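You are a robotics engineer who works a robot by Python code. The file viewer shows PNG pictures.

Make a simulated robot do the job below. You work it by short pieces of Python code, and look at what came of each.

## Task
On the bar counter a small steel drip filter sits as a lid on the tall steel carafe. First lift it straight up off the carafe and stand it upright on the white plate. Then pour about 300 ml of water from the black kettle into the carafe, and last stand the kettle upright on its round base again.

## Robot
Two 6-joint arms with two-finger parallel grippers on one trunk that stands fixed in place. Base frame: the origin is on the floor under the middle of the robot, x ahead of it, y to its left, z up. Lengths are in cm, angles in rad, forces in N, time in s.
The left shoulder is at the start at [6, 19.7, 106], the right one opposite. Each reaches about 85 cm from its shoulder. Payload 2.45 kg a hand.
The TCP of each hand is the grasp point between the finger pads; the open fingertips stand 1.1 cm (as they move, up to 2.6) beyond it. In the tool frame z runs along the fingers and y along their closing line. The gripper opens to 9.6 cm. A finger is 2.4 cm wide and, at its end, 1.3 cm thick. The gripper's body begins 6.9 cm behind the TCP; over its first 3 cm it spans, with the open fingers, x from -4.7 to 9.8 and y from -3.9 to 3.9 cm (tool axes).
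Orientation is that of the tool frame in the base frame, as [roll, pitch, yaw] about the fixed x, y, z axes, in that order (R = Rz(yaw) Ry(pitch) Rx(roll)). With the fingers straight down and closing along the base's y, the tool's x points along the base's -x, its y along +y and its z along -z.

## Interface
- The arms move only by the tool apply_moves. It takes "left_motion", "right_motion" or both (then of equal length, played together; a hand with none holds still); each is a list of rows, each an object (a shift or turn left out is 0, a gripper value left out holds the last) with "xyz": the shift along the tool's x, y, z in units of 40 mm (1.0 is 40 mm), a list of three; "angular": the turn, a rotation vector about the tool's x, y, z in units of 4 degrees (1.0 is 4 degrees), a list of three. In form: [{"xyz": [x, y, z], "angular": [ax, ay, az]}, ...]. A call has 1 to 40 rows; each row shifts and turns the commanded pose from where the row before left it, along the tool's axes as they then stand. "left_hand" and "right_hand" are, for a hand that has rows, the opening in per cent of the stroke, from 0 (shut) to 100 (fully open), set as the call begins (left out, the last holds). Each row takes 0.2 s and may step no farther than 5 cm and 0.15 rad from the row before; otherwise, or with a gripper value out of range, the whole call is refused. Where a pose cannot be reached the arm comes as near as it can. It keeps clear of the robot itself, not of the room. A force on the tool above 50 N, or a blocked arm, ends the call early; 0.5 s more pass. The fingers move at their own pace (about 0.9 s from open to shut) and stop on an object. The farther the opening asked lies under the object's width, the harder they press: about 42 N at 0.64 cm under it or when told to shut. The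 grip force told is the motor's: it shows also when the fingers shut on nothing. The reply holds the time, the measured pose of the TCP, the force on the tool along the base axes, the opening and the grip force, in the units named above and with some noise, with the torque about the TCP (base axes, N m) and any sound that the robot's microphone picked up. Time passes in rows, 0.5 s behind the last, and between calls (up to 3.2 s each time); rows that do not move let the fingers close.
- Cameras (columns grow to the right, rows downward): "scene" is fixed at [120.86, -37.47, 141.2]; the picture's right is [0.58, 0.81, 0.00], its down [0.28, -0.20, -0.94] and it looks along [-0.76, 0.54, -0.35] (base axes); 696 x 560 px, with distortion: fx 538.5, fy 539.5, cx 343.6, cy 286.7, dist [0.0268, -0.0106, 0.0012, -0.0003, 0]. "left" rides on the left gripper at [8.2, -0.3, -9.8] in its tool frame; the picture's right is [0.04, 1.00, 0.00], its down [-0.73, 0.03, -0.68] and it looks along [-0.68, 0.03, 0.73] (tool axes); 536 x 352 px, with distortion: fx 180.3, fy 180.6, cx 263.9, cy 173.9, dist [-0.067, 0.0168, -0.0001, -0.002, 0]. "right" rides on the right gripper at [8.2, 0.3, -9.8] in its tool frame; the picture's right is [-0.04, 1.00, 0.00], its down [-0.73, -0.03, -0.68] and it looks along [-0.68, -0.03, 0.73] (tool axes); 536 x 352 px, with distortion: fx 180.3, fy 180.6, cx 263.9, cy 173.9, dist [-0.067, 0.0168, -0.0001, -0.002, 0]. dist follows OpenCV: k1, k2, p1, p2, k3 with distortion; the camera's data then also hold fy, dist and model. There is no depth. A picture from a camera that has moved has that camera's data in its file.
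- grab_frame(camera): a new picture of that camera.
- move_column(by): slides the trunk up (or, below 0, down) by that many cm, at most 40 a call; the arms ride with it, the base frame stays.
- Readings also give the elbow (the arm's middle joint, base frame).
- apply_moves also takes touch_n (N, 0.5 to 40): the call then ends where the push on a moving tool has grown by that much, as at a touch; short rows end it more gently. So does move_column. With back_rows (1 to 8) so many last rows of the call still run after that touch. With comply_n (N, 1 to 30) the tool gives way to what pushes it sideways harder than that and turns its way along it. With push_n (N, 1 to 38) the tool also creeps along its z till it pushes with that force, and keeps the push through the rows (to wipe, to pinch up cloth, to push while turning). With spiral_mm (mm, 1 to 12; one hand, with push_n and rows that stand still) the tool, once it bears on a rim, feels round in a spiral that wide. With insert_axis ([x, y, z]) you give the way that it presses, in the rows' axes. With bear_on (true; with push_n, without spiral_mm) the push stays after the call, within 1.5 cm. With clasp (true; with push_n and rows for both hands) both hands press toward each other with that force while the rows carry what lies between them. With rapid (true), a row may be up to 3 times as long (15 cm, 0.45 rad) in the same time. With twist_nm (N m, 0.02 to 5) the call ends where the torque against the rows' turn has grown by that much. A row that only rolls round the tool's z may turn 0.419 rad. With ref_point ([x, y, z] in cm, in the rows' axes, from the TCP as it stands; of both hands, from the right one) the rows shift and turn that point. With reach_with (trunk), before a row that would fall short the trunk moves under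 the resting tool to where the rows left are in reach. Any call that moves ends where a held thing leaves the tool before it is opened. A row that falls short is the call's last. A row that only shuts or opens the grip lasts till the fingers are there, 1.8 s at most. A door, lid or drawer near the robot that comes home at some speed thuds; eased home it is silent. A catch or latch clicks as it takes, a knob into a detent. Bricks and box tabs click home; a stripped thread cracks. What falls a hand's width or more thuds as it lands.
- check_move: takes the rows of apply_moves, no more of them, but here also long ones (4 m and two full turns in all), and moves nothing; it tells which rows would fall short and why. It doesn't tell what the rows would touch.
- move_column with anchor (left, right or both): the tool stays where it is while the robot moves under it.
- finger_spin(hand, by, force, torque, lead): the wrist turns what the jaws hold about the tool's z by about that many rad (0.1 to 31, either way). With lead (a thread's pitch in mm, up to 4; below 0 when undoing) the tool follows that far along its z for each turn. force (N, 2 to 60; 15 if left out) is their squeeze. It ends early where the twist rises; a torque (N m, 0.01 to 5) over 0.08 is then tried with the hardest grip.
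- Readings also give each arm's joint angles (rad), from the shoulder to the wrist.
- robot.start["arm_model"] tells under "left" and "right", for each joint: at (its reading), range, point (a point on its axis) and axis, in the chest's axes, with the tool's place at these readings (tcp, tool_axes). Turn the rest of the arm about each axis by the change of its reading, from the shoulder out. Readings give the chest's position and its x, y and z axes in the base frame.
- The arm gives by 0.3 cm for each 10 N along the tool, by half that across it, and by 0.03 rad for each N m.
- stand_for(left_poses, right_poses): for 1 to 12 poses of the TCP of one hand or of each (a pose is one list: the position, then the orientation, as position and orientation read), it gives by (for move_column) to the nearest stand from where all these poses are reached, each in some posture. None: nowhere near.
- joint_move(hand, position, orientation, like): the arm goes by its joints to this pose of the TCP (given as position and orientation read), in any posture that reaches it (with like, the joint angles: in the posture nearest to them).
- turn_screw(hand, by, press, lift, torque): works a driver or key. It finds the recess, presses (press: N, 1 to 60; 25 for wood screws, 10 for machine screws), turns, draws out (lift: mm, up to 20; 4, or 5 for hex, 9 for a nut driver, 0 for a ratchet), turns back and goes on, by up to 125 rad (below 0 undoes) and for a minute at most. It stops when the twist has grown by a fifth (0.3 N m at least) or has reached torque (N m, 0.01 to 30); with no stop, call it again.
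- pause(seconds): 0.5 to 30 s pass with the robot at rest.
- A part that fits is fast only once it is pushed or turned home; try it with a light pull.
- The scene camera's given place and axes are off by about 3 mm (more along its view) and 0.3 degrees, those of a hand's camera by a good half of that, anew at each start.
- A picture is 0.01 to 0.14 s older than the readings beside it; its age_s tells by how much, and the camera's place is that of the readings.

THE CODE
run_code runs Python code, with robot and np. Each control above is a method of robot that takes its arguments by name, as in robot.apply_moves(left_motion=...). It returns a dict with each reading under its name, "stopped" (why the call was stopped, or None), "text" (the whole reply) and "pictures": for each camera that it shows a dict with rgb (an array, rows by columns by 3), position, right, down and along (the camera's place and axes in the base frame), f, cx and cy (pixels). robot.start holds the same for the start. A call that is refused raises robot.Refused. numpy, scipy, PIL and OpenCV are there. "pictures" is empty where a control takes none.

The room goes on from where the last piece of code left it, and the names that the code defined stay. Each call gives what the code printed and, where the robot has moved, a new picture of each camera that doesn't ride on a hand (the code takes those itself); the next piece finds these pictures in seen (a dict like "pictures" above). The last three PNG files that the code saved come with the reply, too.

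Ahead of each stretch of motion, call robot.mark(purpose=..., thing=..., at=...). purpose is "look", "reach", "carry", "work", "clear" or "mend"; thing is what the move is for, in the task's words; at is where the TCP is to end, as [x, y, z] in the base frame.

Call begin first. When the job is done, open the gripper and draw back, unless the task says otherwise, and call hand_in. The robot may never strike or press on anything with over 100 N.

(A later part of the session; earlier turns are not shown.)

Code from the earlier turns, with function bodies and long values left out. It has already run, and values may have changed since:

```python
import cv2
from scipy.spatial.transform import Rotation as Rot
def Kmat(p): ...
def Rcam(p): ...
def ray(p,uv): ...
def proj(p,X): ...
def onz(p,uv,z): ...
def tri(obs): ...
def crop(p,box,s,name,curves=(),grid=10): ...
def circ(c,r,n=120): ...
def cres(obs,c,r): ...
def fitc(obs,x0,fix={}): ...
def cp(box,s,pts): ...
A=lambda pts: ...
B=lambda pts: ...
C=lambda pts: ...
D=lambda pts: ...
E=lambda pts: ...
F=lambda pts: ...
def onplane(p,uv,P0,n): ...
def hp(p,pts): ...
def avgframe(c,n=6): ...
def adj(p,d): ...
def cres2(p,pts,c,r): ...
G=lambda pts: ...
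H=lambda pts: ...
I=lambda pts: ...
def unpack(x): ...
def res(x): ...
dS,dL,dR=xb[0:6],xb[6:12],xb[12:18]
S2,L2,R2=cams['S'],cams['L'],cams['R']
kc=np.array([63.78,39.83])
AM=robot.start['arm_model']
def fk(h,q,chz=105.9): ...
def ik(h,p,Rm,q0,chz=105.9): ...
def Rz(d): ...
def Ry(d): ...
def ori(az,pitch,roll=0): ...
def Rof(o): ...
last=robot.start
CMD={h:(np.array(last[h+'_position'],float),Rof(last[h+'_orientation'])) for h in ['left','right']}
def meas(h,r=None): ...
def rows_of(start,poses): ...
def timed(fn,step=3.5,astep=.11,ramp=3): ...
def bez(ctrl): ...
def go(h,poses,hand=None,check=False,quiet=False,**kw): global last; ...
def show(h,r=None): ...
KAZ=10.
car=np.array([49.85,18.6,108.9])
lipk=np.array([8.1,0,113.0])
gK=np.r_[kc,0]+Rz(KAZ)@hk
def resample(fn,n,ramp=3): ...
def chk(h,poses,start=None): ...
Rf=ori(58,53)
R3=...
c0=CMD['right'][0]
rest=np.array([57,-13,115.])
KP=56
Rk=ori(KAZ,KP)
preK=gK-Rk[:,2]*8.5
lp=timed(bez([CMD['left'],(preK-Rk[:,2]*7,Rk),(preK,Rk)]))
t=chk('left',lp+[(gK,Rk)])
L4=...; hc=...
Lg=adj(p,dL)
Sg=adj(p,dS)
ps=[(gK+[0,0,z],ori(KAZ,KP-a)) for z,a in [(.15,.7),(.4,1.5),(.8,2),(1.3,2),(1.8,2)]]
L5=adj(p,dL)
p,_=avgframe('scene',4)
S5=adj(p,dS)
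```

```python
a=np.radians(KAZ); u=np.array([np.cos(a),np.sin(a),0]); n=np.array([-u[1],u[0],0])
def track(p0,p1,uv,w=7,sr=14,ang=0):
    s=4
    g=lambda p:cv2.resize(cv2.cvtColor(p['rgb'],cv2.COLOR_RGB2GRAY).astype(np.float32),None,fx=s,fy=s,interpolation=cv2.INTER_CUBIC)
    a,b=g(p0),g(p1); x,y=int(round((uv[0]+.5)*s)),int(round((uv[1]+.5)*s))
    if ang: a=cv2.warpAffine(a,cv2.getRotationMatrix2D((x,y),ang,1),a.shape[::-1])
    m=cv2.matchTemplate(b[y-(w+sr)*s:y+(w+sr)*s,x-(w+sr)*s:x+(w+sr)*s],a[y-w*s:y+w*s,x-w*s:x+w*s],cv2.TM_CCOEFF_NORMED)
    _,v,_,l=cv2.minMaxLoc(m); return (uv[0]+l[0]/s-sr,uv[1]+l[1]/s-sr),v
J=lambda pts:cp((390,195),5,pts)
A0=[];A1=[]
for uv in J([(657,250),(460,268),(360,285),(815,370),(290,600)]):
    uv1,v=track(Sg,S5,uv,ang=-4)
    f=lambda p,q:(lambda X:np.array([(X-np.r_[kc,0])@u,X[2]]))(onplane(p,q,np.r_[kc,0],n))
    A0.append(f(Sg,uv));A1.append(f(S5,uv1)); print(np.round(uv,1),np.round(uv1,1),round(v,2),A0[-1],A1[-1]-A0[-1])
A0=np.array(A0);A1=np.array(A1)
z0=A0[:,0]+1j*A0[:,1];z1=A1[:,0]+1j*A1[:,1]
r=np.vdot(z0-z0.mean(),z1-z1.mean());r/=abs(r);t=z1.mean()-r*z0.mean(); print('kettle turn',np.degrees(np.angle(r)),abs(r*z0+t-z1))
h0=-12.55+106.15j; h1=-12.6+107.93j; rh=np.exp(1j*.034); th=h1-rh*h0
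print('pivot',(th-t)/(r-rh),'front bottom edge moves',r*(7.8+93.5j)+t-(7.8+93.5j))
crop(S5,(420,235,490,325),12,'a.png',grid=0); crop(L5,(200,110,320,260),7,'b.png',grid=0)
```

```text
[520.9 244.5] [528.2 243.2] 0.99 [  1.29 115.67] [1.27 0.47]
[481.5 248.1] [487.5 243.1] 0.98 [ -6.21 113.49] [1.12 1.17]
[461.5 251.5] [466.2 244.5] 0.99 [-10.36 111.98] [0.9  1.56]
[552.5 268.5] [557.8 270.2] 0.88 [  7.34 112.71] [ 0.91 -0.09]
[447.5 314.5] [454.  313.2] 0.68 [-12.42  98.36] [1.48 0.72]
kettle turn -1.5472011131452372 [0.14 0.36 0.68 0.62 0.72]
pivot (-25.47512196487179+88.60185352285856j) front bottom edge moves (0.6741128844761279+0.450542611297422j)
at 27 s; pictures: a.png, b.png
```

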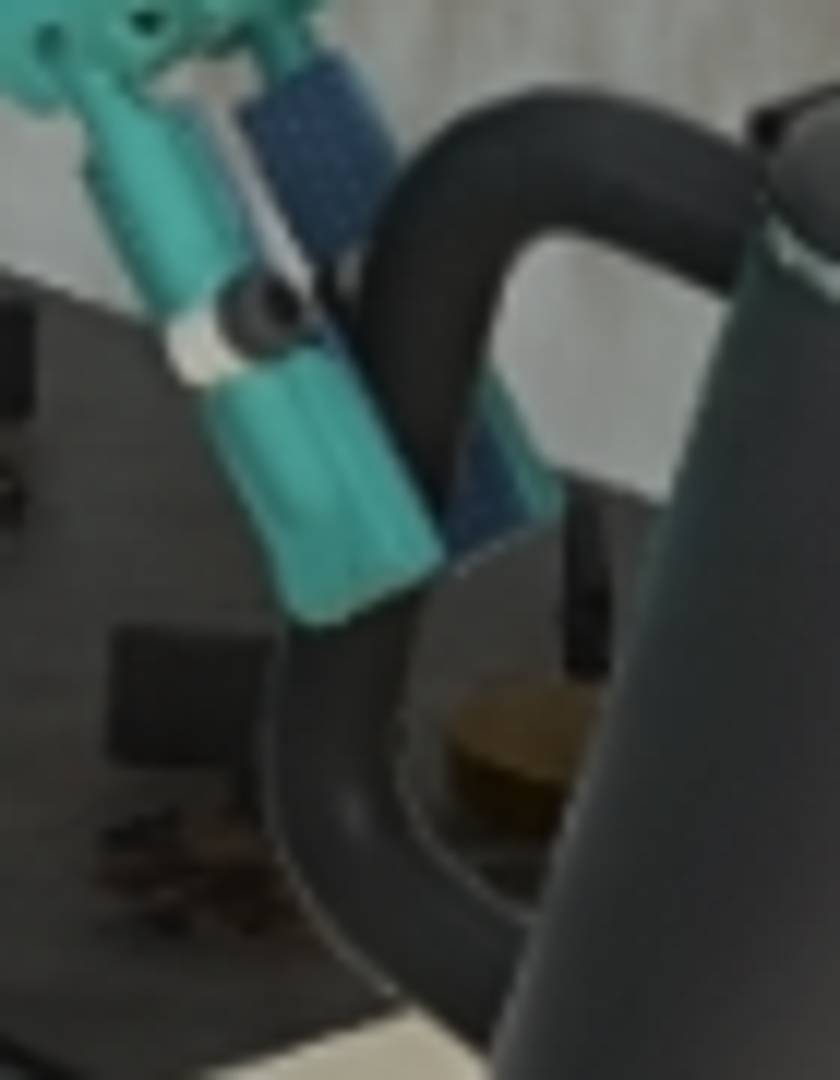

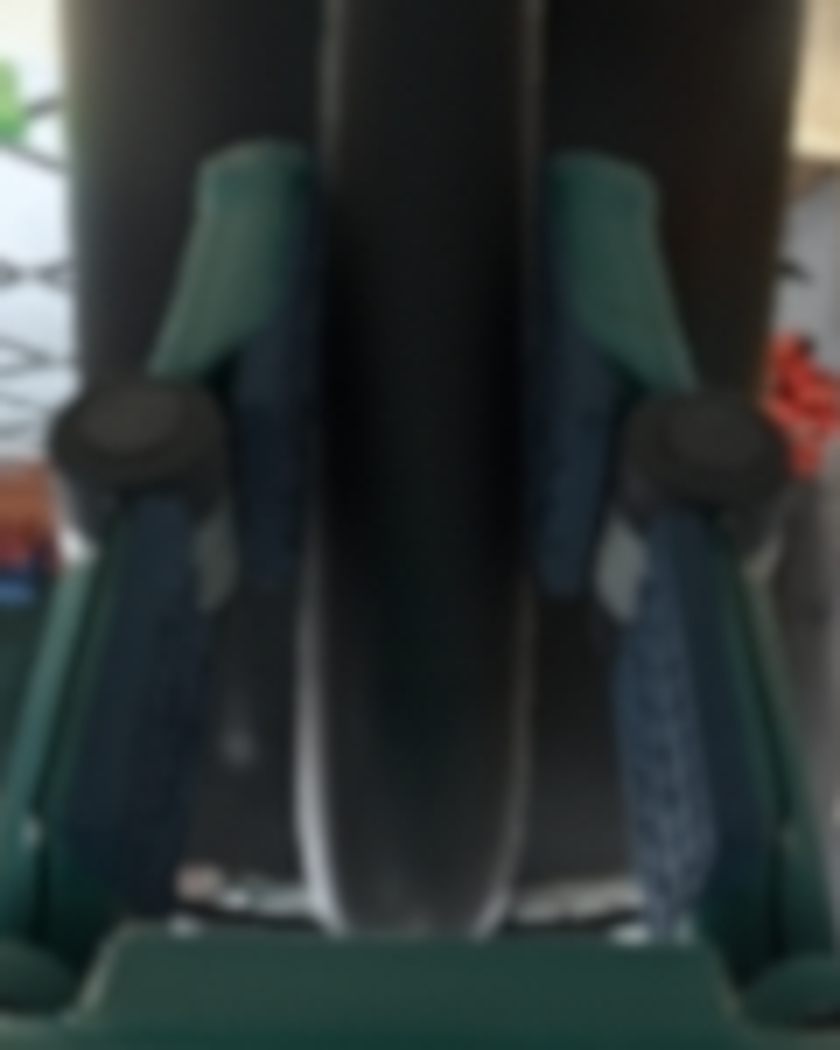

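```python
def sil(p,uv,c):
    o,d=ray(p,uv); t=((c-o[:2])@d[:2])/(d[:2]@d[:2]); X=o+t*d; return round(float(np.linalg.norm(X[:2]-c)),2),round(float(X[2]),1)
print('S left',[sil(S2,q,kc) for q in B([(322,280),(310,340),(252,610),(240,655),(222,738),(210,800)])])
print('S right',[sil(S2,q,kc) for q in B([(830,400),(828,600),(824,750),(820,880)])])
print('L',[sil(L4,q,kc) for q in cp((170,40),5,[(252,420),(255,460),(658,410),(656,470),(246,270),(672,275)])])
print('hinge',hp(S2,B([(345,165),(365,157),(362,175)])),'lid',hp(S2,B([(480,146)])))
print('R3 handle outer',hp(R3,cp((130,60),4,[(610,392),(660,392),(705,377),(727,340),(728,250),(727,160)])))
print('R3 handle inner',hp(R3,cp((130,60),4,[(625,352),(665,348),(685,325),(688,250),(688,160)])))
# reach with hooked grip
KP2=85; hk2=np.array([-8.35,0,107.75]); pin=np.array([-8.6,0,111.35])
def tool_for(az,ph,lip,play):
    Rb=Rz(az)@Ry(ph); return lip+Rb@(pin+Ry(play)@(hk2-pin)-lipk), ori(az,KP2+ph+play)
for chz in [105.9,111.3]:
  q1,e=ik('left',np.r_[kc,0]+Rz(KAZ)@hk2+[0,0,5],ori(KAZ,KP2),AM['left']['at'],chz); print(chz,q1,e)
  for az in [-90,-105,-120]:
    q=q1
    for ph,pl in [(0,0),(40,0),(48,20),(65,20),(80,20)]:
        lip=car+Rz(az)@np.array([-2 if ph>25 else -9,0,3.5 if ph>25 else 9])
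        p_,Q=tool_for(az,ph,lip,pl); q,e=ik('left',p_,Q,q,chz); print('  ',az,ph,p_,q,round(e,2),fk('left',q,chz)[2][[3,5]].round(0).tolist())
```

```text
S left [(6.17, 111.2), (6.34, 109.6), (7.21, 101.9), (7.43, 100.6), (7.72, 98.2), (7.9, 96.3)]
S right [(6.37, 109.4), (6.98, 104.1), (7.39, 100.0), (7.74, 96.4)]
L [(7.27, 101.3), (7.06, 102.7), (7.14, 100.4), (6.99, 102.6), (7.96, 95.6), (7.84, 95.1)]
hinge [(-6.8, 113.4), (-6.2, 113.7), (-6.2, 113.2)] lid [(-3.0, 114.7)]
R3 handle outer [(-5.6, 112.2), (-8.8, 112.9), (-11.5, 112.7), (-12.9, 111.2), (-13.4, 106.6), (-13.8, 101.9)]
R3 handle inner [(-6.8, 110.2), (-9.3, 110.7), (-10.6, 109.8), (-11.1, 105.8), (-11.6, 100.9)]
105.9 [ 0.15  0.53  0.    0.94 -0.35  1.53 -0.  ] 1.9242892781202674e-14
   -90 0 [ 49.85  44.05 112.65] [ 0.33  0.48  0.    0.94 -0.25  1.64 -1.92] 0.0 [[24.0, 35.0, 130.0], [50.0, 46.0, 135.0]]
   -90 40 [ 49.85  36.58 118.95] [-0.15  0.38  0.    1.29 -0.95  1.64 -1.4 ] 0.0 [[21.0, 28.0, 135.0], [50.0, 24.0, 137.0]]
   -90 48 [ 49.85  36.24 122.13] [-0.27  0.43  0.    1.46 -1.37  1.79 -1.22] 0.0 [[23.0, 25.0, 135.0], [50.0, 16.0, 132.0]]
   -90 65 [ 49.85  32.72 126.28] [-0.36  0.5   0.    1.48 -1.6   1.97 -1.2 ] 0.0 [[24.0, 23.0, 134.0], [50.0, 11.0, 130.0]]
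   -90 80 [ 49.85  28.71 128.94] [-0.4   0.53  0.    1.53 -1.8   2.01 -1.23] 3.71 [[24.0, 22.0, 134.0], [49.0, 8.0, 128.0]]
   -105 0 [ 56.44  43.18 112.65] [ 0.27  0.87  0.    0.23 -0.29  1.96 -2.22] 1.06 [[33.0, 33.0, 121.0], [56.0, 45.0, 134.0]]
   -105 40 [ 54.5   35.96 118.95] [-0.15  0.42  0.    1.22 -0.95  1.51 -1.64] 0.0 [[23.0, 27.0, 134.0], [51.0, 24.0, 137.0]]
   -105 48 [ 54.42  35.64 122.13] [-0.27  0.41  0.    1.48 -1.43  1.56 -1.34] 0.0 [[22.0, 26.0, 135.0], [49.0, 17.0, 132.0]]
   -105 65 [ 53.5   32.24 126.28] [-0.37  0.44  0.    1.57 -1.67  1.74 -1.24] 0.0 [[22.0, 24.0, 135.0], [48.0, 11.0, 130.0]]
   -105 80 [ 52.47  28.37 128.94] [-0.44  0.49  0.    1.65 -1.86  1.92 -1.18] 0.0 [[23.0, 22.0, 135.0], [47.0, 7.0, 127.0]]
   -120 0 [ 62.57  40.64 112.65] [ 0.19  0.92  0.    0.23 -0.31  1.88 -2.4 ] 4.75 [[34.0, 31.0, 121.0], [58.0, 40.0, 133.0]]
   -120 40 [ 58.84  34.17 118.95] [-0.16  0.47  0.    1.15 -0.92  1.38 -1.87] 0.0 [[24.0, 27.0, 133.0], [52.0, 23.0, 137.0]]
   -120 48 [ 58.67  33.88 122.13] [-0.27  0.4   0.    1.51 -1.48  1.33 -1.44] 0.0 [[22.0, 26.0, 135.0], [49.0, 17.0, 132.0]]
   -120 65 [ 56.91  30.83 126.28] [-0.37  0.38  0.    1.66 -1.75  1.5  -1.26] 0.0 [[21.0, 25.0, 136.0], [46.0, 12.0, 130.0]]
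   -120 80 [ 54.91  27.36 128.94] [-0.45  0.41  0.    1.78 -1.96  1.7  -1.14] 0.0 [[21.0, 23.0, 136.0], [44.0, 8.0, 127.0]]
111.3 [ 0.19  0.52  0.    1.14 -0.35  1.34  0.03] 1.0033068502706386e-13
   -90 0 [ 49.85  44.05 112.65] [ 0.36  0.47  0.    1.14 -0.25  1.45 -1.91] 0.0 [[23.0, 36.0, 136.0], [50.0, 46.0, 135.0]]
   -90 40 [ 49.85  36.58 118.95] [-0.11  0.38  0.    1.47 -0.95  1.51 -1.28] 0.0 [[22.0, 28.0, 140.0], [50.0, 24.0, 137.0]]
   -90 48 [ 49.85  36.24 122.13] [-0.23  0.46  0.    1.59 -1.36  1.72 -1.06] 0.0 [[24.0, 26.0, 139.0], [50.0, 16.0, 132.0]]
   -90 65 [ 49.85  32.72 126.28] [-0.33  0.54  0.    1.6  -1.55  1.94 -1.03] 0.0 [[25.0, 23.0, 139.0], [50.0, 11.0, 130.0]]
   -90 80 [ 49.85  28.71 128.94] [-0.37  0.57  0.    1.65 -1.73  2.01 -1.05] 3.72 [[26.0, 22.0, 139.0], [49.0, 8.0, 128.0]]
   -105 0 [ 56.44  43.18 112.65] [ 0.3   0.78  0.    0.59 -0.26  1.71 -2.17] 0.0 [[31.0, 34.0, 129.0], [57.0, 45.0, 135.0]]
   -105 40 [ 54.5   35.96 118.95] [-0.11  0.42  0.    1.4  -0.98  1.37 -1.51] 0.0 [[23.0, 28.0, 139.0], [51.0, 24.0, 137.0]]
   -105 48 [ 54.42  35.64 122.13] [-0.23  0.44  0.    1.62 -1.46  1.51 -1.18] 0.0 [[23.0, 26.0, 140.0], [49.0, 17.0, 132.0]]
   -105 65 [ 53.5   32.24 126.28] [-0.33  0.48  0.    1.69 -1.67  1.72 -1.07] 0.0 [[24.0, 24.0, 140.0], [48.0, 11.0, 130.0]]
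   -105 80 [ 52.47  28.37 128.94] [-0.4   0.55  0.    1.75 -1.83  1.93 -1.01] 0.0 [[25.0, 21.0, 139.0], [47.0, 7.0, 127.0]]
   -120 0 [ 62.57  40.64 112.65] [ 0.22  0.99  0.    0.23 -0.29  1.83 -2.41] 2.97 [[35.0, 31.0, 124.0], [60.0, 41.0, 134.0]]
   -120 40 [ 58.84  34.17 118.95] [-0.12  0.46  0.    1.34 -0.96  1.24 -1.75] 0.0 [[24.0, 27.0, 139.0], [52.0, 23.0, 137.0]]
   -120 48 [ 58.67  33.88 122.13] [-0.23  0.43  0.    1.64 -1.54  1.28 -1.27] 0.0 [[23.0, 26.0, 140.0], [49.0, 17.0, 132.0]]
   -120 65 [ 56.91  30.83 126.28] [-0.33  0.43  0.    1.78 -1.79  1.5  -1.09] 0.0 [[22.0, 24.0, 140.0], [46.0, 12.0, 130.0]]
   -120 80 [ 54.91  27.36 128.94] [-0.4   0.47  0.    1.88 -1.96  1.73 -0.98] 0.0 [[23.0, 23.0, 140.0], [44.0, 8.0, 127.0]]
at 27 s; pictures: none, as the robot has not moved
```

```python
gK2=np.r_[kc,0]+Rz(KAZ)@np.array([-8.35,0,107.75])
robot.mark(purpose='mend',thing='black kettle',at=gK2.tolist())
ps=[(gK+[0,0,z],ori(KAZ,KP-a)) for z,a in [(1.4,1.8),(.9,1.3),(.45,.7),(.15,.3),(-.05,0)]]
go('left',ps+[ps[-1]]*2)
if abs(last['left_mean force'][2])<4:
    Rk2=ori(KAZ,KP2); mid=np.r_[kc,0]+Rz(KAZ)@np.array([-10.8,0,108.0])
    CMD['left']=(CMD['left'][0]+[-.06,-.05,.13],CMD['left'][1])
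    go('left',[CMD['left']]*3+timed(bez([CMD['left'],(mid,ori(KAZ,76)),(gK2,Rk2)]),step=1.2,astep=.1,ramp=2),hand=50)
p,_=avgframe('left',4); L6=adj(p,dL); crop(L6,(130,60,400,320),3,'a.png',[circ([*kc,112.96],6),circ([*kc,94.3],8.86)],grid=20)
p,_=avgframe('scene',4); S6=adj(p,dS); crop(S6,(410,185,580,395),5,'b.png',[circ([*kc,112.96],6),circ([*kc,94.3],8.86)],grid=0)
for uv in J([(657,250),(815,370),(600,940)]): print(uv,track(Sg,S6,uv))
```

```text
t 28.1 stop None {'position': [51.42, 37.59, 106.07], 'orientation': [3.14, 0.602, -2.971], 'ft_force': [-2.9, -0.5, -2.0], 'mean force': [-1.72, -0.81, -2.24], 'moment': [0.05, 0.0, -0.01], 'grip_width': 2.26, 'grip_force': 41.9, 'joint angles': [0.251, 0.108, 0.0, 1.944, -0.553, 0.44, 0.237], "joints allow a turn about the tool's z of": [3.142, -2.793]} chest [-0.0, -0.08, 106.0]
t 31.7 stop None {'position': [55.53, 38.32, 107.67], 'orientation': [-3.138, 0.084, -2.972], 'ft_force': [0.1, 0.4, -0.8], 'moment': [-0.01, 0.01, 0.0], 'grip_width': 4.84, 'grip_force': 0.0, 'joint angles': [0.188, 0.525, 0.0, 1.115, -0.344, 1.356, 0.016], "joints allow a turn about the tool's z of": [2.967, -2.967]} chest [0.07, 0.08, 105.71]
(520.9, 244.5) ((520.9, 244.5), 0.998936653137207)
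(552.5, 268.5) ((552.5, 268.5), 0.9935153722763062)
(509.5, 382.5) ((509.5, 382.5), 0.9997987747192383)
at 32 s; pictures: scene, a.png, b.png
```

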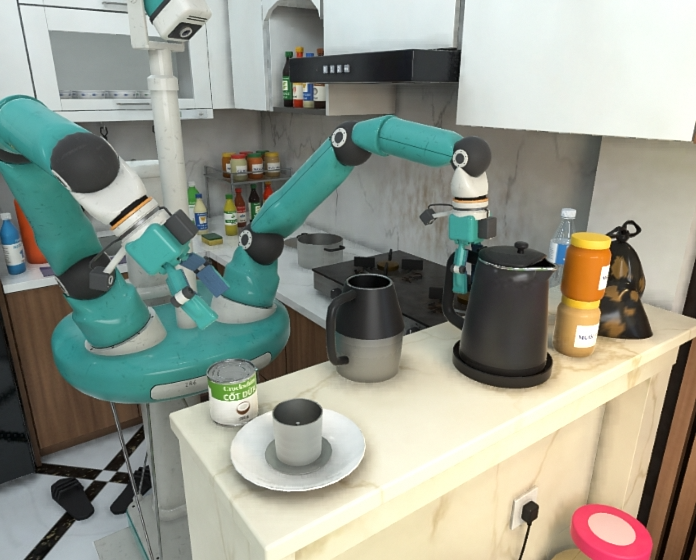

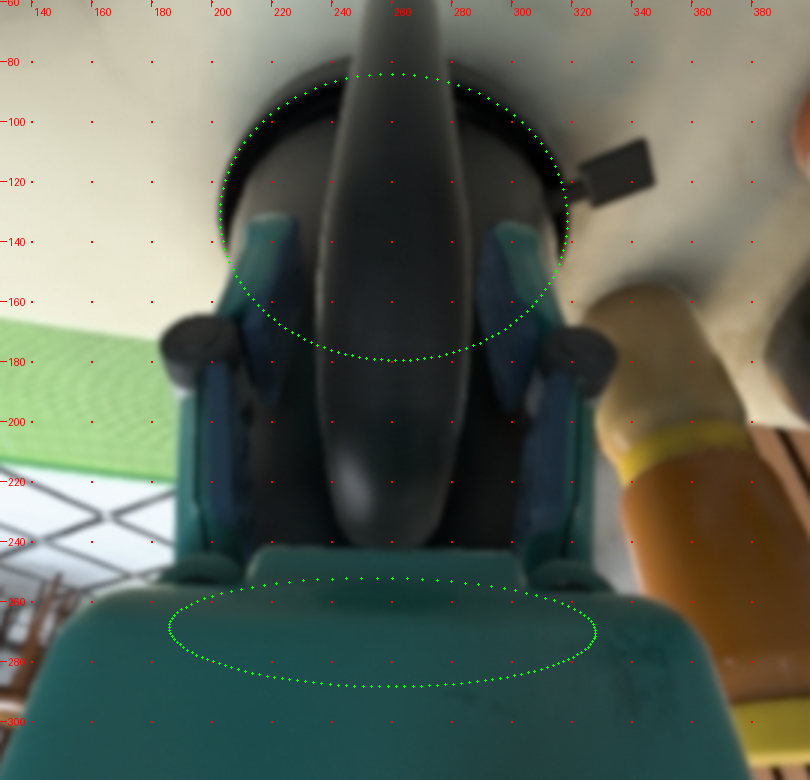

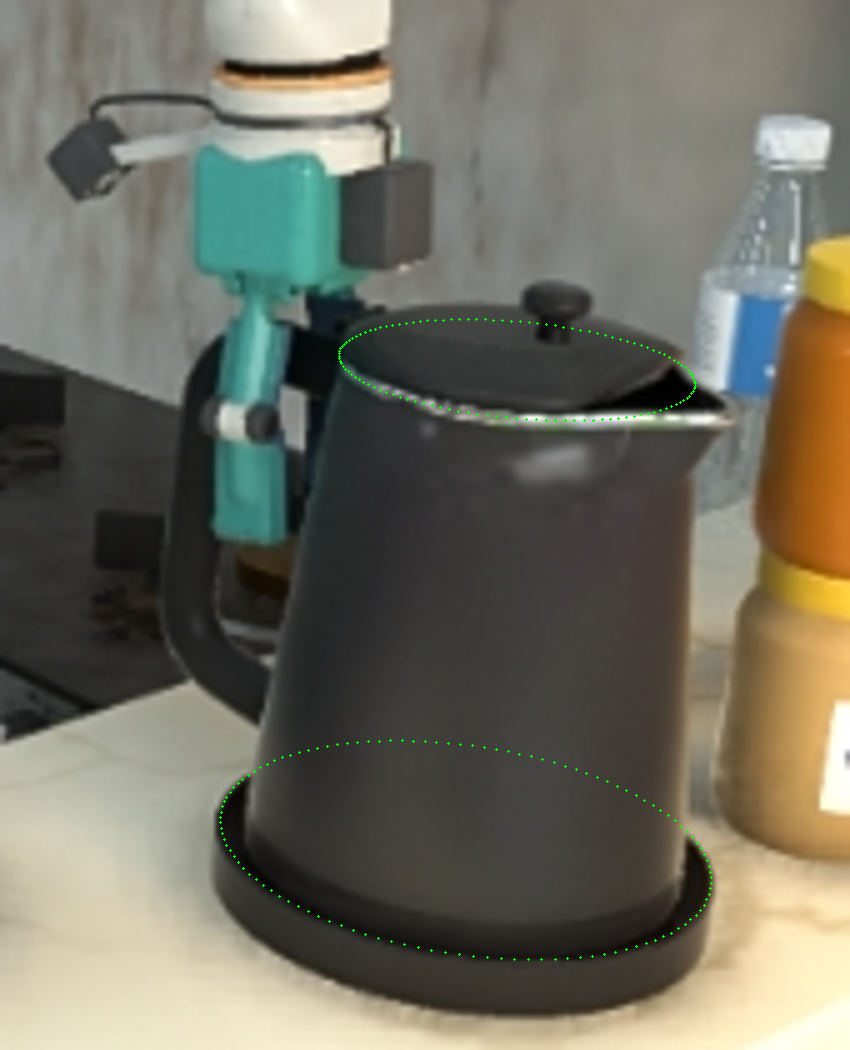

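```python
robot.mark(purpose='reach',thing='black kettle',at=gK2.tolist())
go('left',[CMD['left']]*5,hand=0)
p,_=avgframe('left',4); Lg=adj(p,dL); crop(Lg,(130,60,400,320),3,'a.png',grid=20)
p,_=avgframe('scene',4); Sg2=adj(p,dS); crop(Sg2,(410,185,580,395),5,'b.png',grid=0)
for uv in J([(657,250),(815,370),(600,940)]): print(uv,track(Sg,Sg2,uv))
```

```text
t 33.5 stop None {'position': [55.62, 38.28, 107.69], 'orientation': [3.141, 0.083, -2.967], 'ft_force': [-0.1, -0.7, -1.1], 'mean force': [-0.43, -0.1, -0.03], 'moment': [0.02, 0.02, -0.08], 'grip_width': 0.53, 'grip_force': 40.0, 'joint angles': [0.188, 0.525, 0.0, 1.114, -0.347, 1.358, 0.019], "joints allow a turn about the tool's z of": [2.967, -2.967]} chest [0.05, 0.08, 105.71]
(520.9, 244.5) ((520.9, 244.5), 0.9983782768249512)
(552.5, 268.5) ((552.5, 268.5), 0.9933884739875793)
(509.5, 382.5) ((509.5, 382.5), 0.9997225403785706)
at 33 s; pictures: scene, a.png, b.png
```

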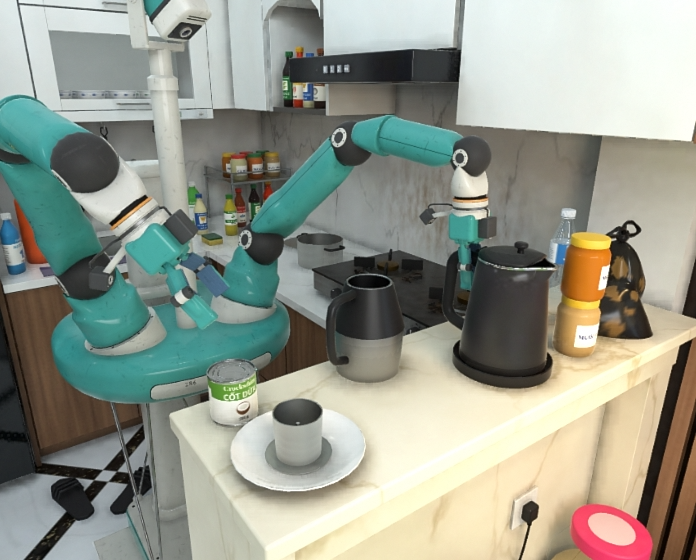

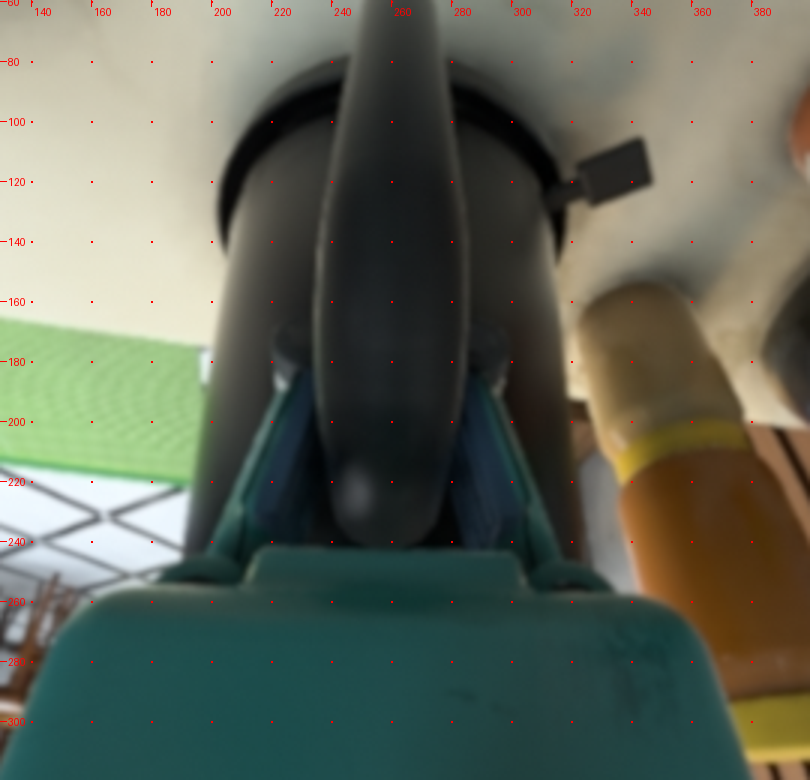

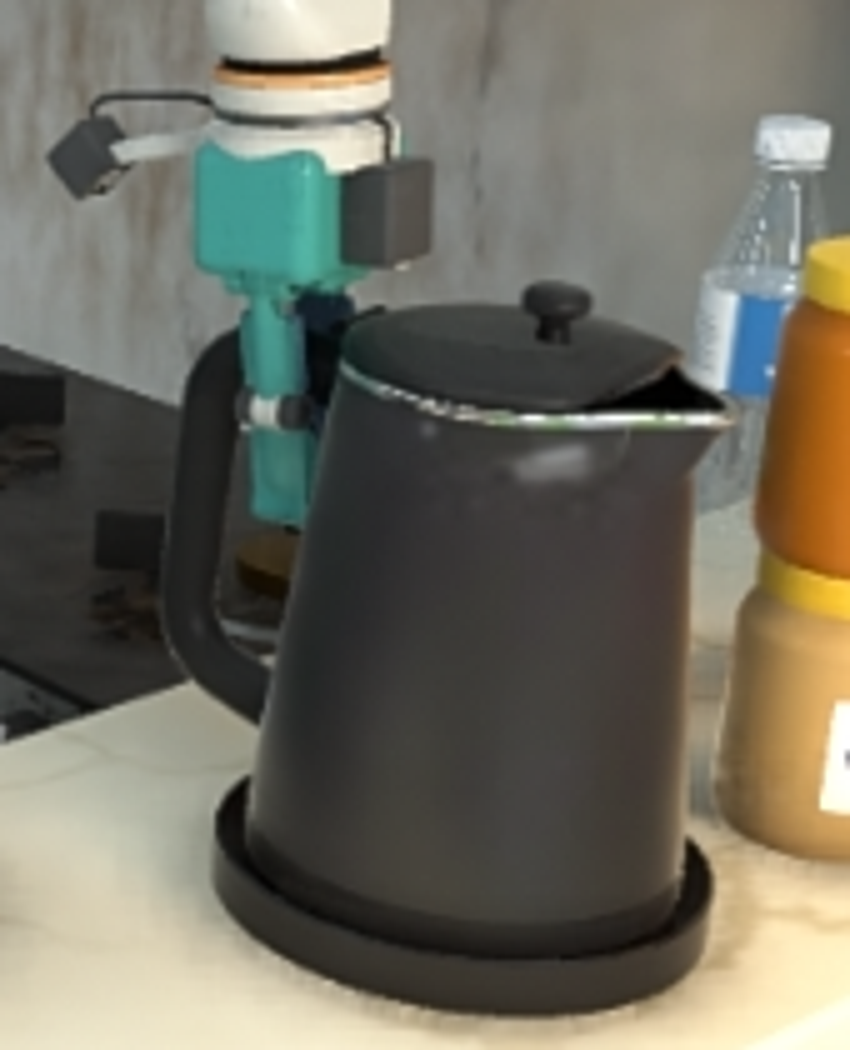

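```python
robot.mark(purpose='carry',thing='black kettle',at=(gK2+[0,0,5]).tolist())
pinW=np.r_[kc,0]+Rz(KAZ)@pin
def hand_at(pw,az,th):   # pw: place of the pinch, th: nose-down turn of the hand from the grasp
    return pw+Rz(az)@Ry(th)@(hk2-pin), ori(az,KP2+th)
ps=[hand_at(pinW+[0,0,z],KAZ,-a) for z,a in [(.1,1),(.35,2.2),(.8,3),(1.4,3),(2,3)]]
go('left',ps+[ps[-1]]*4)
p,_=avgframe('left',4); L5=adj(p,dL); crop(L5,(130,60,400,320),3,'a.png',grid=20)
p,_=avgframe('scene',4); S5=adj(p,dS); crop(S5,(410,185,580,395),5,'b.png',grid=0)
def kmove(S5):
    for uv in J([(657,250),(815,370),(520,355)]):
        uv1,v=track(Sg2,S5,uv,sr=25)
        f=lambda p,q:(lambda X:np.array([(X-np.r_[kc,0])@u,X[2]]))(onplane(p,q,np.r_[kc,0],n))
        print(round(v,2),f(Sg2,uv),f(S5,uv1)-f(Sg2,uv))
kmove(S5)
```

```text
t 36.1 stop None {'position': [55.82, 38.41, 109.6], 'orientation': [-3.138, 0.14, -2.969], 'ft_force': [-0.2, -0.5, -13.0], 'mean force': [-0.22, -0.07, -12.92], 'moment': [-0.15, 0.83, -0.02], 'grip_width': 0.53, 'grip_force': 39.3, 'joint angles': [0.176, 0.482, 0.0, 1.126, -0.346, 1.335, 0.021], "joints allow a turn about the tool's z of": [2.967, -2.967]} chest [0.19, 0.08, 105.93]
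0.98 [  1.29 115.67] [-0.03  2.13]
0.93 [  7.34 112.71] [-0.05  2.17]
0.79 [ -3.45 110.77] [-1.58  2.32]
at 36 s; pictures: scene, a.png, b.png
```

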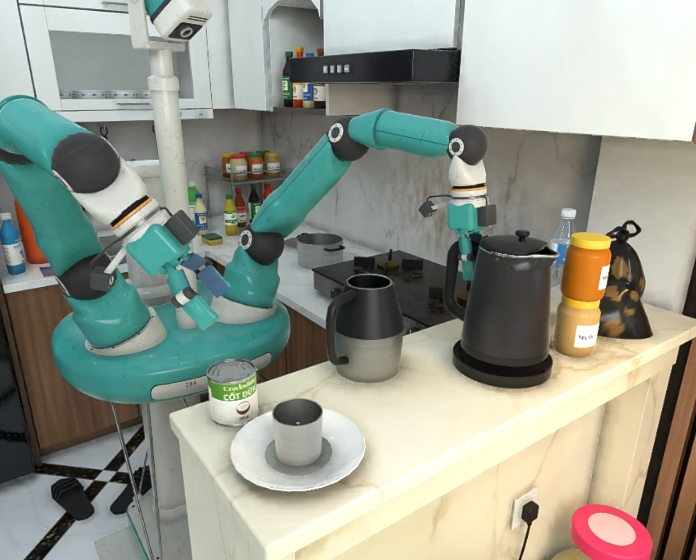

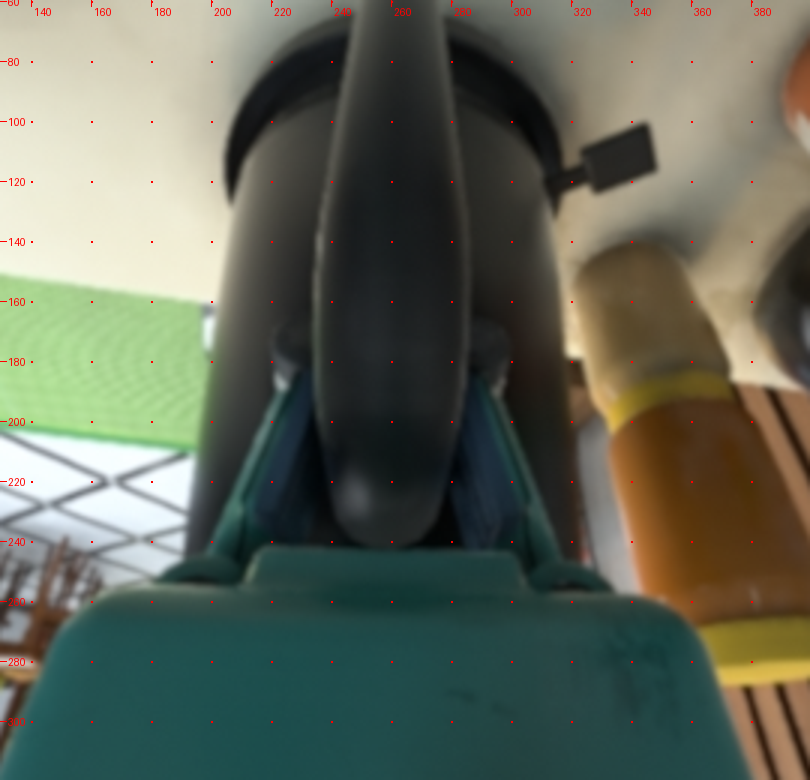

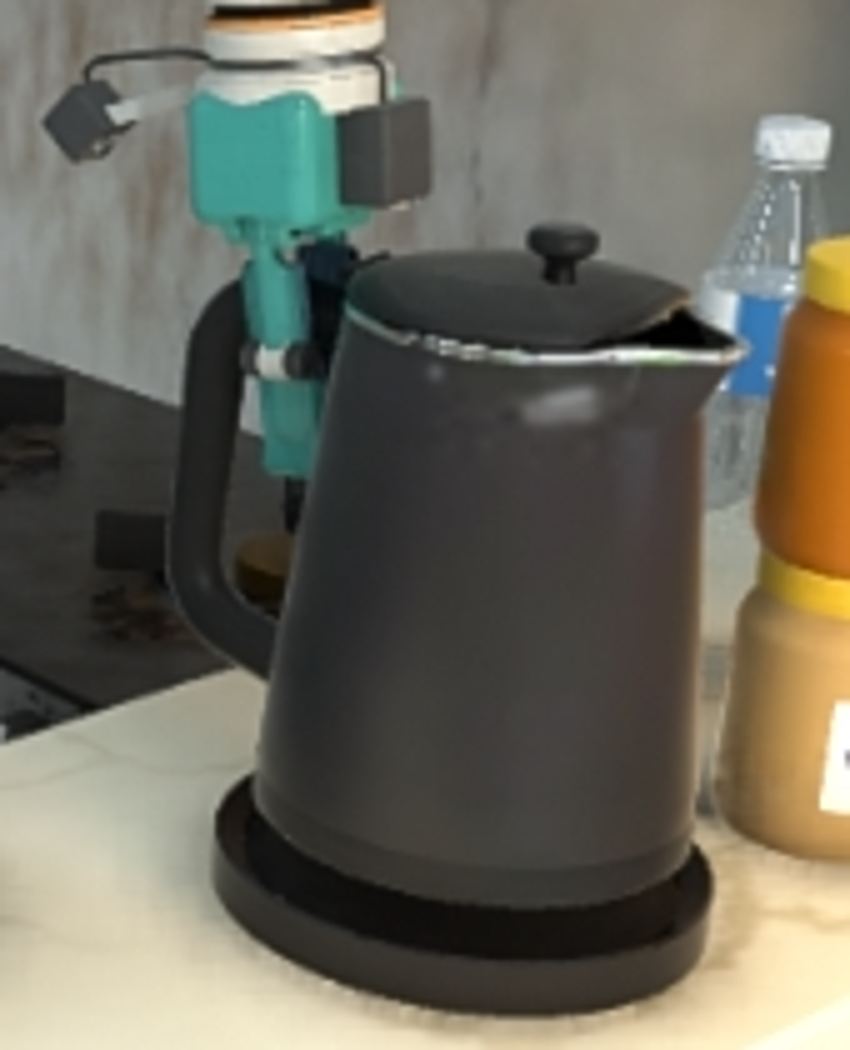

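```python
car=np.array([49.92,18.58,109.05]); PAZ=-105.; OFF=-2.8   # hand turn = kettle tilt + OFF (+ slip)
def kettle_cloud():
    t=np.linspace(0,2*np.pi,48,endpoint=False); pts=[]
    for z in np.linspace(93.2,113,21):
        r=7.95-(z-94.5)*1.95/18.5; pts+= [np.c_[r*np.cos(t),r*np.sin(t),np.full(48,z)]]
    pts.append(np.array([[8.1,0,113],[7.2,0,111.5],[-5.5,11.5,95],[-4,12,95]]+[[-13.8,0,z] for z in range(97,112)]))
    return np.vstack(pts)
KC=kettle_cloud()
def kworld(pw,az,ph,pts=KC): return pw+(np.array(pts,float)-pin)@(Rz(az)@Ry(ph)).T
def d_rev(X,c,prof):
    r=np.linalg.norm(X[:,:2]-c,axis=1); poly=np.array([(-1,prof[0][1])]+prof+[(-1,prof[-1][1])],np.float32)
    return min(-cv2.pointPolygonTest(poly,(float(a),float(b)),True) for a,b in zip(r,X[:,2]))
OB={'carafe':(car[:2],[(5.9,91.8),(6.6,100.7),(4.2,109.1)]),'jars':(np.array([67.9,56.8]),[(4.3,91.8),(4.3,114.6)]),'green':(np.array([53,62]),[(4.3,91.8),(4.3,101.5)]),'base':(kc,[(8.95,91.8),(8.95,94.3)])}
def clear(pw,az,ph):
    X=kworld(pw,az,ph); return {k:round(d_rev(X,*v),1) for k,v in OB.items()}
def pin_for(ph,fw,h,az=PAZ,side=0): return car+Rz(az)@np.array([fw,side,h])+Rz(az)@Ry(ph)@(pin-lipk)
for ph in [45,52,60,65,70,78,85]: print(ph,[(fw,h,clear(pin_for(ph,fw,h),PAZ,ph)['carafe']) for fw,h in [(-1.5,3.5),(-1.5,2),(-1.2,1.2)]])
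sm=lambda x:(lambda y:y*y*(3-2*y))(np.clip(x,0,1))
p0=pinW+[0,0,2]; p3=pin_for(52,-1.8,3.2); print(p0,p3)
ctl=[p0,p0+[0,0,7],np.array([58.5,44,120.]),p3]
def state(s):
    pw=sum(c*w for c,w in zip(ctl,[(1-s)**3,3*s*(1-s)**2,3*s*s*(1-s),s**3]))
    return pw,KAZ+(PAZ-KAZ)*sm((s-.05)/.85),52*np.clip((s-.4)/.6,0,1)**1.5
def fn(s):
    pw,az,ph=state(s); return hand_at(pw,az,ph+OFF-.2*(1-s))
q=last['left_joint angles']
for s in np.linspace(0,1,14):
    pw,az,ph=state(s); q,e=ik('left',*fn(s),q); print(round(s,2),pw,round(az),round(ph),clear(pw,az,ph),kworld(pw,az,ph,[lipk])[0],q,round(e,2))
path=timed(fn,step=1.6,astep=.08,ramp=5); print(len(path))
print(chk('left',path+[hand_at(pin_for(75,-1.5,2),PAZ,75+18)]))
```

```text
45 [(-1.5, 3.5, 2.2), (-1.5, 2, 1.3), (-1.2, 1.2, 0.5)]
52 [(-1.5, 3.5, 2.7), (-1.5, 2, 1.7), (-1.2, 1.2, 0.9)]
60 [(-1.5, 3.5, 3.3), (-1.5, 2, 2.0), (-1.2, 1.2, 1.2)]
65 [(-1.5, 3.5, 3.5), (-1.5, 2, 2.0), (-1.2, 1.2, 1.2)]
70 [(-1.5, 3.5, 3.5), (-1.5, 2, 2.0), (-1.2, 1.2, 1.2)]
78 [(-1.5, 3.5, 3.5), (-1.5, 2, 2.0), (-1.2, 1.2, 1.2)]
85 [(-1.5, 3.5, 3.5), (-1.5, 2, 2.0), (-1.2, 1.2, 1.2)]
[ 55.31  38.34 113.35] [ 53.38  31.51 124.39]
0.0 [ 55.31  38.34 113.35] 10 0 {'carafe': 11.1, 'jars': 5.1, 'green': 7.7, 'base': 0.9} [ 71.76  41.24 115.  ] [ 0.17  0.48  0.    1.13 -0.35  1.33  0.03] 0.0
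0.08 [ 55.36  38.43 114.84] 10 0 {'carafe': 11.0, 'jars': 5.0, 'green': 7.7, 'base': 2.4} [ 71.83  41.23 116.49] [ 0.17  0.49  0.    1.07 -0.35  1.39  0.01] 0.0
0.15 [ 55.5   38.65 116.1 ] 5 0 {'carafe': 10.7, 'jars': 5.4, 'green': 8.2, 'base': 3.7} [ 72.12  40.19 117.75] [ 0.16  0.5   0.    1.   -0.33  1.44 -0.09] 0.0
0.23 [ 55.68  38.95 117.17] -3 0 {'carafe': 9.9, 'jars': 5.0, 'green': 9.1, 'base': 4.7} [ 72.35  37.96 118.82] [ 0.17  0.52  0.    0.92 -0.31  1.5  -0.26] 0.0
0.31 [ 55.88  39.25 118.08] -15 0 {'carafe': 8.6, 'jars': 4.1, 'green': 11.0, 'base': 5.6} [ 71.99  34.84 119.73] [ 0.18  0.56  0.    0.82 -0.28  1.57 -0.5 ] 0.0
0.38 [ 56.07  39.49 118.85] -29 0 {'carafe': 6.9, 'jars': 5.0, 'green': 13.8, 'base': 6.4} [ 70.62  31.29 120.5 ] [ 0.19  0.61  0.    0.69 -0.25  1.67 -0.77] 0.0
0.46 [ 56.22  39.61 119.53] -45 2 {'carafe': 4.8, 'jars': 6.7, 'green': 14.7, 'base': 6.7} [ 68.1   27.82 120.69] [ 0.18  0.72  0.    0.45 -0.26  1.84 -1.07] 0.0
0.54 [ 56.29  39.54 120.15] -60 6 {'carafe': 3.3, 'jars': 8.5, 'green': 13.3, 'base': 6.3} [ 64.61  24.97 120.12] [ 0.16  0.82  0.    0.23 -0.34  1.99 -1.37] 0.52
0.62 [ 56.26  39.22 120.74] -75 11 {'carafe': 3.0, 'jars': 10.2, 'green': 12.5, 'base': 5.8} [ 60.59  23.09 119.12] [ 0.12  0.83  0.    0.23 -0.45  2.   -1.63] 0.67
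0.69 [ 56.08  38.58 121.33] -88 18 {'carafe': 3.7, 'jars': 10.8, 'green': 12.7, 'base': 5.3} [ 56.72  22.18 117.83] [ 0.06  0.81  0.    0.28 -0.57  1.96 -1.84] 0.0
0.77 [ 55.74  37.55 121.96] -98 25 {'carafe': 4.4, 'jars': 9.4, 'green': 13.5, 'base': 4.8} [ 53.63  21.87 116.37] [ 0.    0.62  0.    0.7  -0.66  1.73 -1.86] 0.0
0.85 [ 55.2   36.07 122.66] -104 33 {'carafe': 4.1, 'jars': 8.9, 'green': 13.3, 'base': 4.5} [ 51.68  21.63 114.86] [-0.07  0.51  0.    0.94 -0.79  1.6  -1.82] 0.0
0.92 [ 54.42  34.08 123.46] -105 42 {'carafe': 3.5, 'jars': 9.8, 'green': 14.0, 'base': 4.7} [ 50.94  21.08 113.43] [-0.16  0.45  0.    1.12 -0.94  1.55 -1.7 ] 0.0
1.0 [ 53.38  31.51 124.39] -105 52 {'carafe': 2.7, 'jars': 10.9, 'green': 15.8, 'base': 5.9} [ 50.39  20.32 112.25] [-0.26  0.41  0.    1.27 -1.11  1.57 -1.55] 0.0
37
left hand would fall short: row 18, 19, 20, 21, 22, 23, 24, 25 (row 18: the arm is stretched; short by 0.4 cm and 0.105 rad; another posture of the arm reaches the last pose; with reach_with the robot looks for a place from which the rows are in reach)
at 36 s; pictures: scene
```

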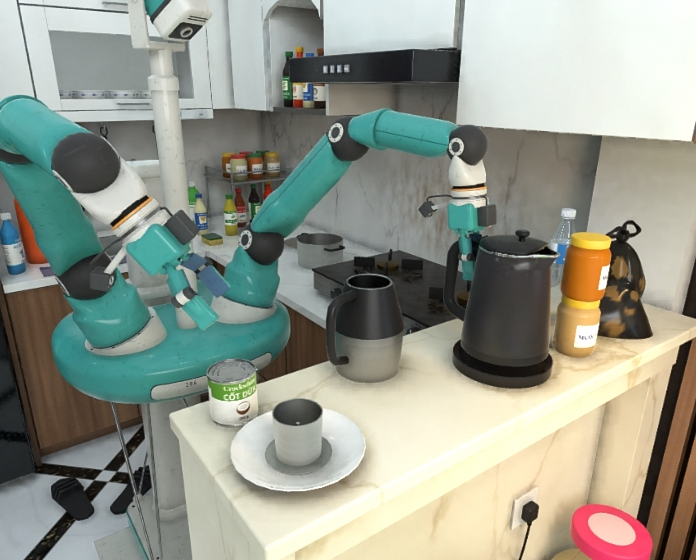

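```python
ctl=[p0,p0+[0,0,6],np.array([49,45,117.]),p3]
def state(s):
    pw=sum(c*w for c,w in zip(ctl,[(1-s)**3,3*s*(1-s)**2,3*s*s*(1-s),s**3]))
    return pw,KAZ+(PAZ-KAZ)*sm((s-.05)/.95),52*np.clip((s-.35)/.65,0,1)**1.5
q=last['left_joint angles']
for s in np.linspace(0,1,14):
    pw,az,ph=state(s); q,e=ik('left',*fn(s),q); print(round(s,2),pw,round(az),round(ph),clear(pw,az,ph),kworld(pw,az,ph,[lipk])[0],q,round(e,2))
path=timed(fn,step=1.6,astep=.08,ramp=5); print(len(path))
print(chk('left',path+[hand_at(pin_for(75,-1.5,2),PAZ,75+18)]))
```

```text
0.0 [ 55.31  38.34 113.35] 10 0 {'carafe': 11.1, 'jars': 5.1, 'green': 7.7, 'base': 0.9} [ 71.76  41.24 115.  ] [ 0.17  0.48  0.    1.13 -0.35  1.33  0.03] 0.0
0.08 [ 55.21  38.44 114.59] 10 0 {'carafe': 11.0, 'jars': 5.0, 'green': 7.6, 'base': 2.1} [ 71.67  41.26 116.24] [ 0.17  0.48  0.    1.09 -0.35  1.38  0.01] 0.0
0.15 [ 54.92  38.71 115.59] 6 0 {'carafe': 10.6, 'jars': 5.3, 'green': 7.7, 'base': 3.1} [ 71.53  40.51 117.24] [ 0.17  0.48  0.    1.06 -0.34  1.41 -0.07] 0.0
0.23 [ 54.51  39.07 116.39] -1 0 {'carafe': 9.7, 'jars': 6.1, 'green': 8.1, 'base': 3.9} [ 71.21  38.81 118.04] [ 0.18  0.47  0.    1.03 -0.32  1.44 -0.21] 0.0
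0.31 [ 54.01  39.45 117.04] -11 0 {'carafe': 8.4, 'jars': 5.3, 'green': 9.1, 'base': 4.6} [ 70.42  36.32 118.69] [ 0.19  0.46  0.    1.01 -0.29  1.47 -0.4 ] 0.0
0.38 [ 53.48  39.77 117.6 ] -23 1 {'carafe': 6.6, 'jars': 5.3, 'green': 10.6, 'base': 5.0} [ 68.89  33.3  119.06] [ 0.2   0.47  0.    0.98 -0.27  1.52 -0.63] 0.0
0.46 [ 52.95  39.96 118.1 ] -36 4 {'carafe': 4.7, 'jars': 6.2, 'green': 12.0, 'base': 4.6} [ 66.51  30.09 118.67] [ 0.2   0.5   0.    0.9  -0.29  1.61 -0.87] 0.0
0.54 [ 52.48  39.95 118.6 ] -50 8 {'carafe': 3.4, 'jars': 7.5, 'green': 13.3, 'base': 4.0} [ 63.27  27.11 117.88] [ 0.18  0.52  0.    0.85 -0.35  1.7  -1.1 ] 0.0
0.62 [ 52.1   39.66 119.16] -64 14 {'carafe': 3.1, 'jars': 8.4, 'green': 12.2, 'base': 3.5} [ 59.46  24.75 116.84] [ 0.13  0.53  0.    0.85 -0.45  1.73 -1.32] 0.0
0.69 [ 51.88  39.02 119.81] -77 20 {'carafe': 3.6, 'jars': 9.4, 'green': 11.6, 'base': 3.3} [ 55.64  23.19 115.68] [ 0.08  0.5   0.    0.93 -0.56  1.7  -1.49] 0.0
0.77 [ 51.85  37.96 120.61] -88 27 {'carafe': 3.8, 'jars': 10.3, 'green': 12.3, 'base': 3.4} [ 52.41  22.33 114.52] [ 0.01  0.45  0.    1.04 -0.68  1.64 -1.6 ] 0.0
0.85 [ 52.06  36.4  121.61] -97 35 {'carafe': 3.4, 'jars': 11.2, 'green': 12.4, 'base': 3.7} [ 50.29  21.84 113.46] [-0.07  0.41  0.    1.15 -0.82  1.58 -1.64] 0.0
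0.92 [ 52.55  34.27 122.85] -103 43 {'carafe': 3.0, 'jars': 11.0, 'green': 13.6, 'base': 4.4} [ 49.59  21.28 112.66] [-0.16  0.39  0.    1.24 -0.96  1.54 -1.62] 0.0
1.0 [ 53.38  31.51 124.39] -105 52 {'carafe': 2.7, 'jars': 10.9, 'green': 15.8, 'base': 5.9} [ 50.39  20.32 112.25] [-0.26  0.41  0.    1.27 -1.11  1.57 -1.55] 0.0
35
every row is in reach
at 36 s; pictures: scene
```

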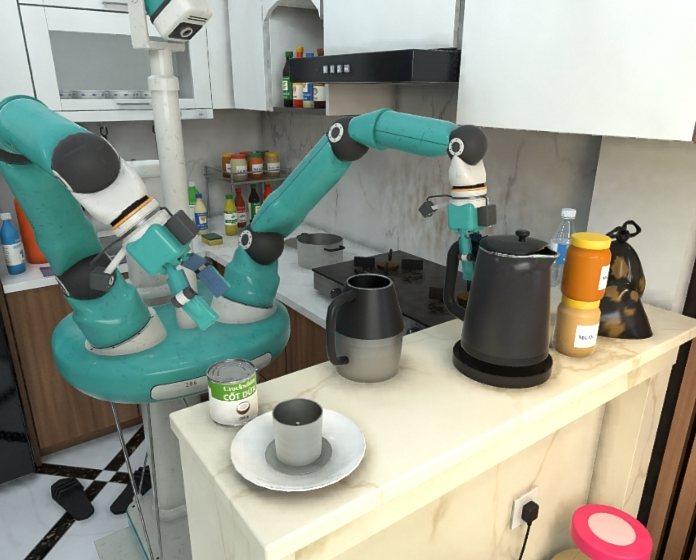

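```python
robot.mark(purpose='carry',thing='black kettle',at=path[-1][0].tolist())
go('left',path+[path[-1]]*5)
ST=dict(pw=p3,th=52)
def look(ph=None):
    global S7,L7,R7
    p,_=avgframe('scene',3); S7=adj(p,dS); p,_=avgframe('left',3); L7=adj(p,dL); p,_=avgframe('right',3); R7=adj(p,dR)
    cur=[] if ph is None else [kworld(ST['pw'],PAZ,ph,np.vstack([circ([0,0,113],6,40),circ([0,0,93.3],8.05,40),[lipk]]))]
    crop(S7,(300,150,520,370),5,'a.png',cur,grid=10); crop(L7,(130,40,400,320),3,'b.png',grid=20); crop(R7,(310,120,450,270),7,'c.png',cur,grid=10)
look(52)
print(CMD['left'][0],Rot.from_matrix(CMD['left'][1].T@meas('left')[1]).as_rotvec()*57.3)
```

```text
t 45.0 stop None {'position': [54.02, 34.09, 121.62], 'orientation': [-3.141, -0.771, 1.305], 'ft_force': [-0.3, 0.5, -13.5], 'mean force': [-0.07, -0.08, -13.03], 'moment': [0.1, 0.0, 0.0], 'grip_width': 0.57, 'grip_force': 39.9, 'joint angles': [-0.257, 0.407, 0.0, 1.276, -1.11, 1.566, -1.546], "joints allow a turn about the tool's z of": [1.396, -4.538]} chest [0.18, 0.07, 105.93]
[ 54.05  33.98 121.85] [-0.13 -0.02  0.16]
at 45 s; pictures: scene, a.png, b.png, c.png
```

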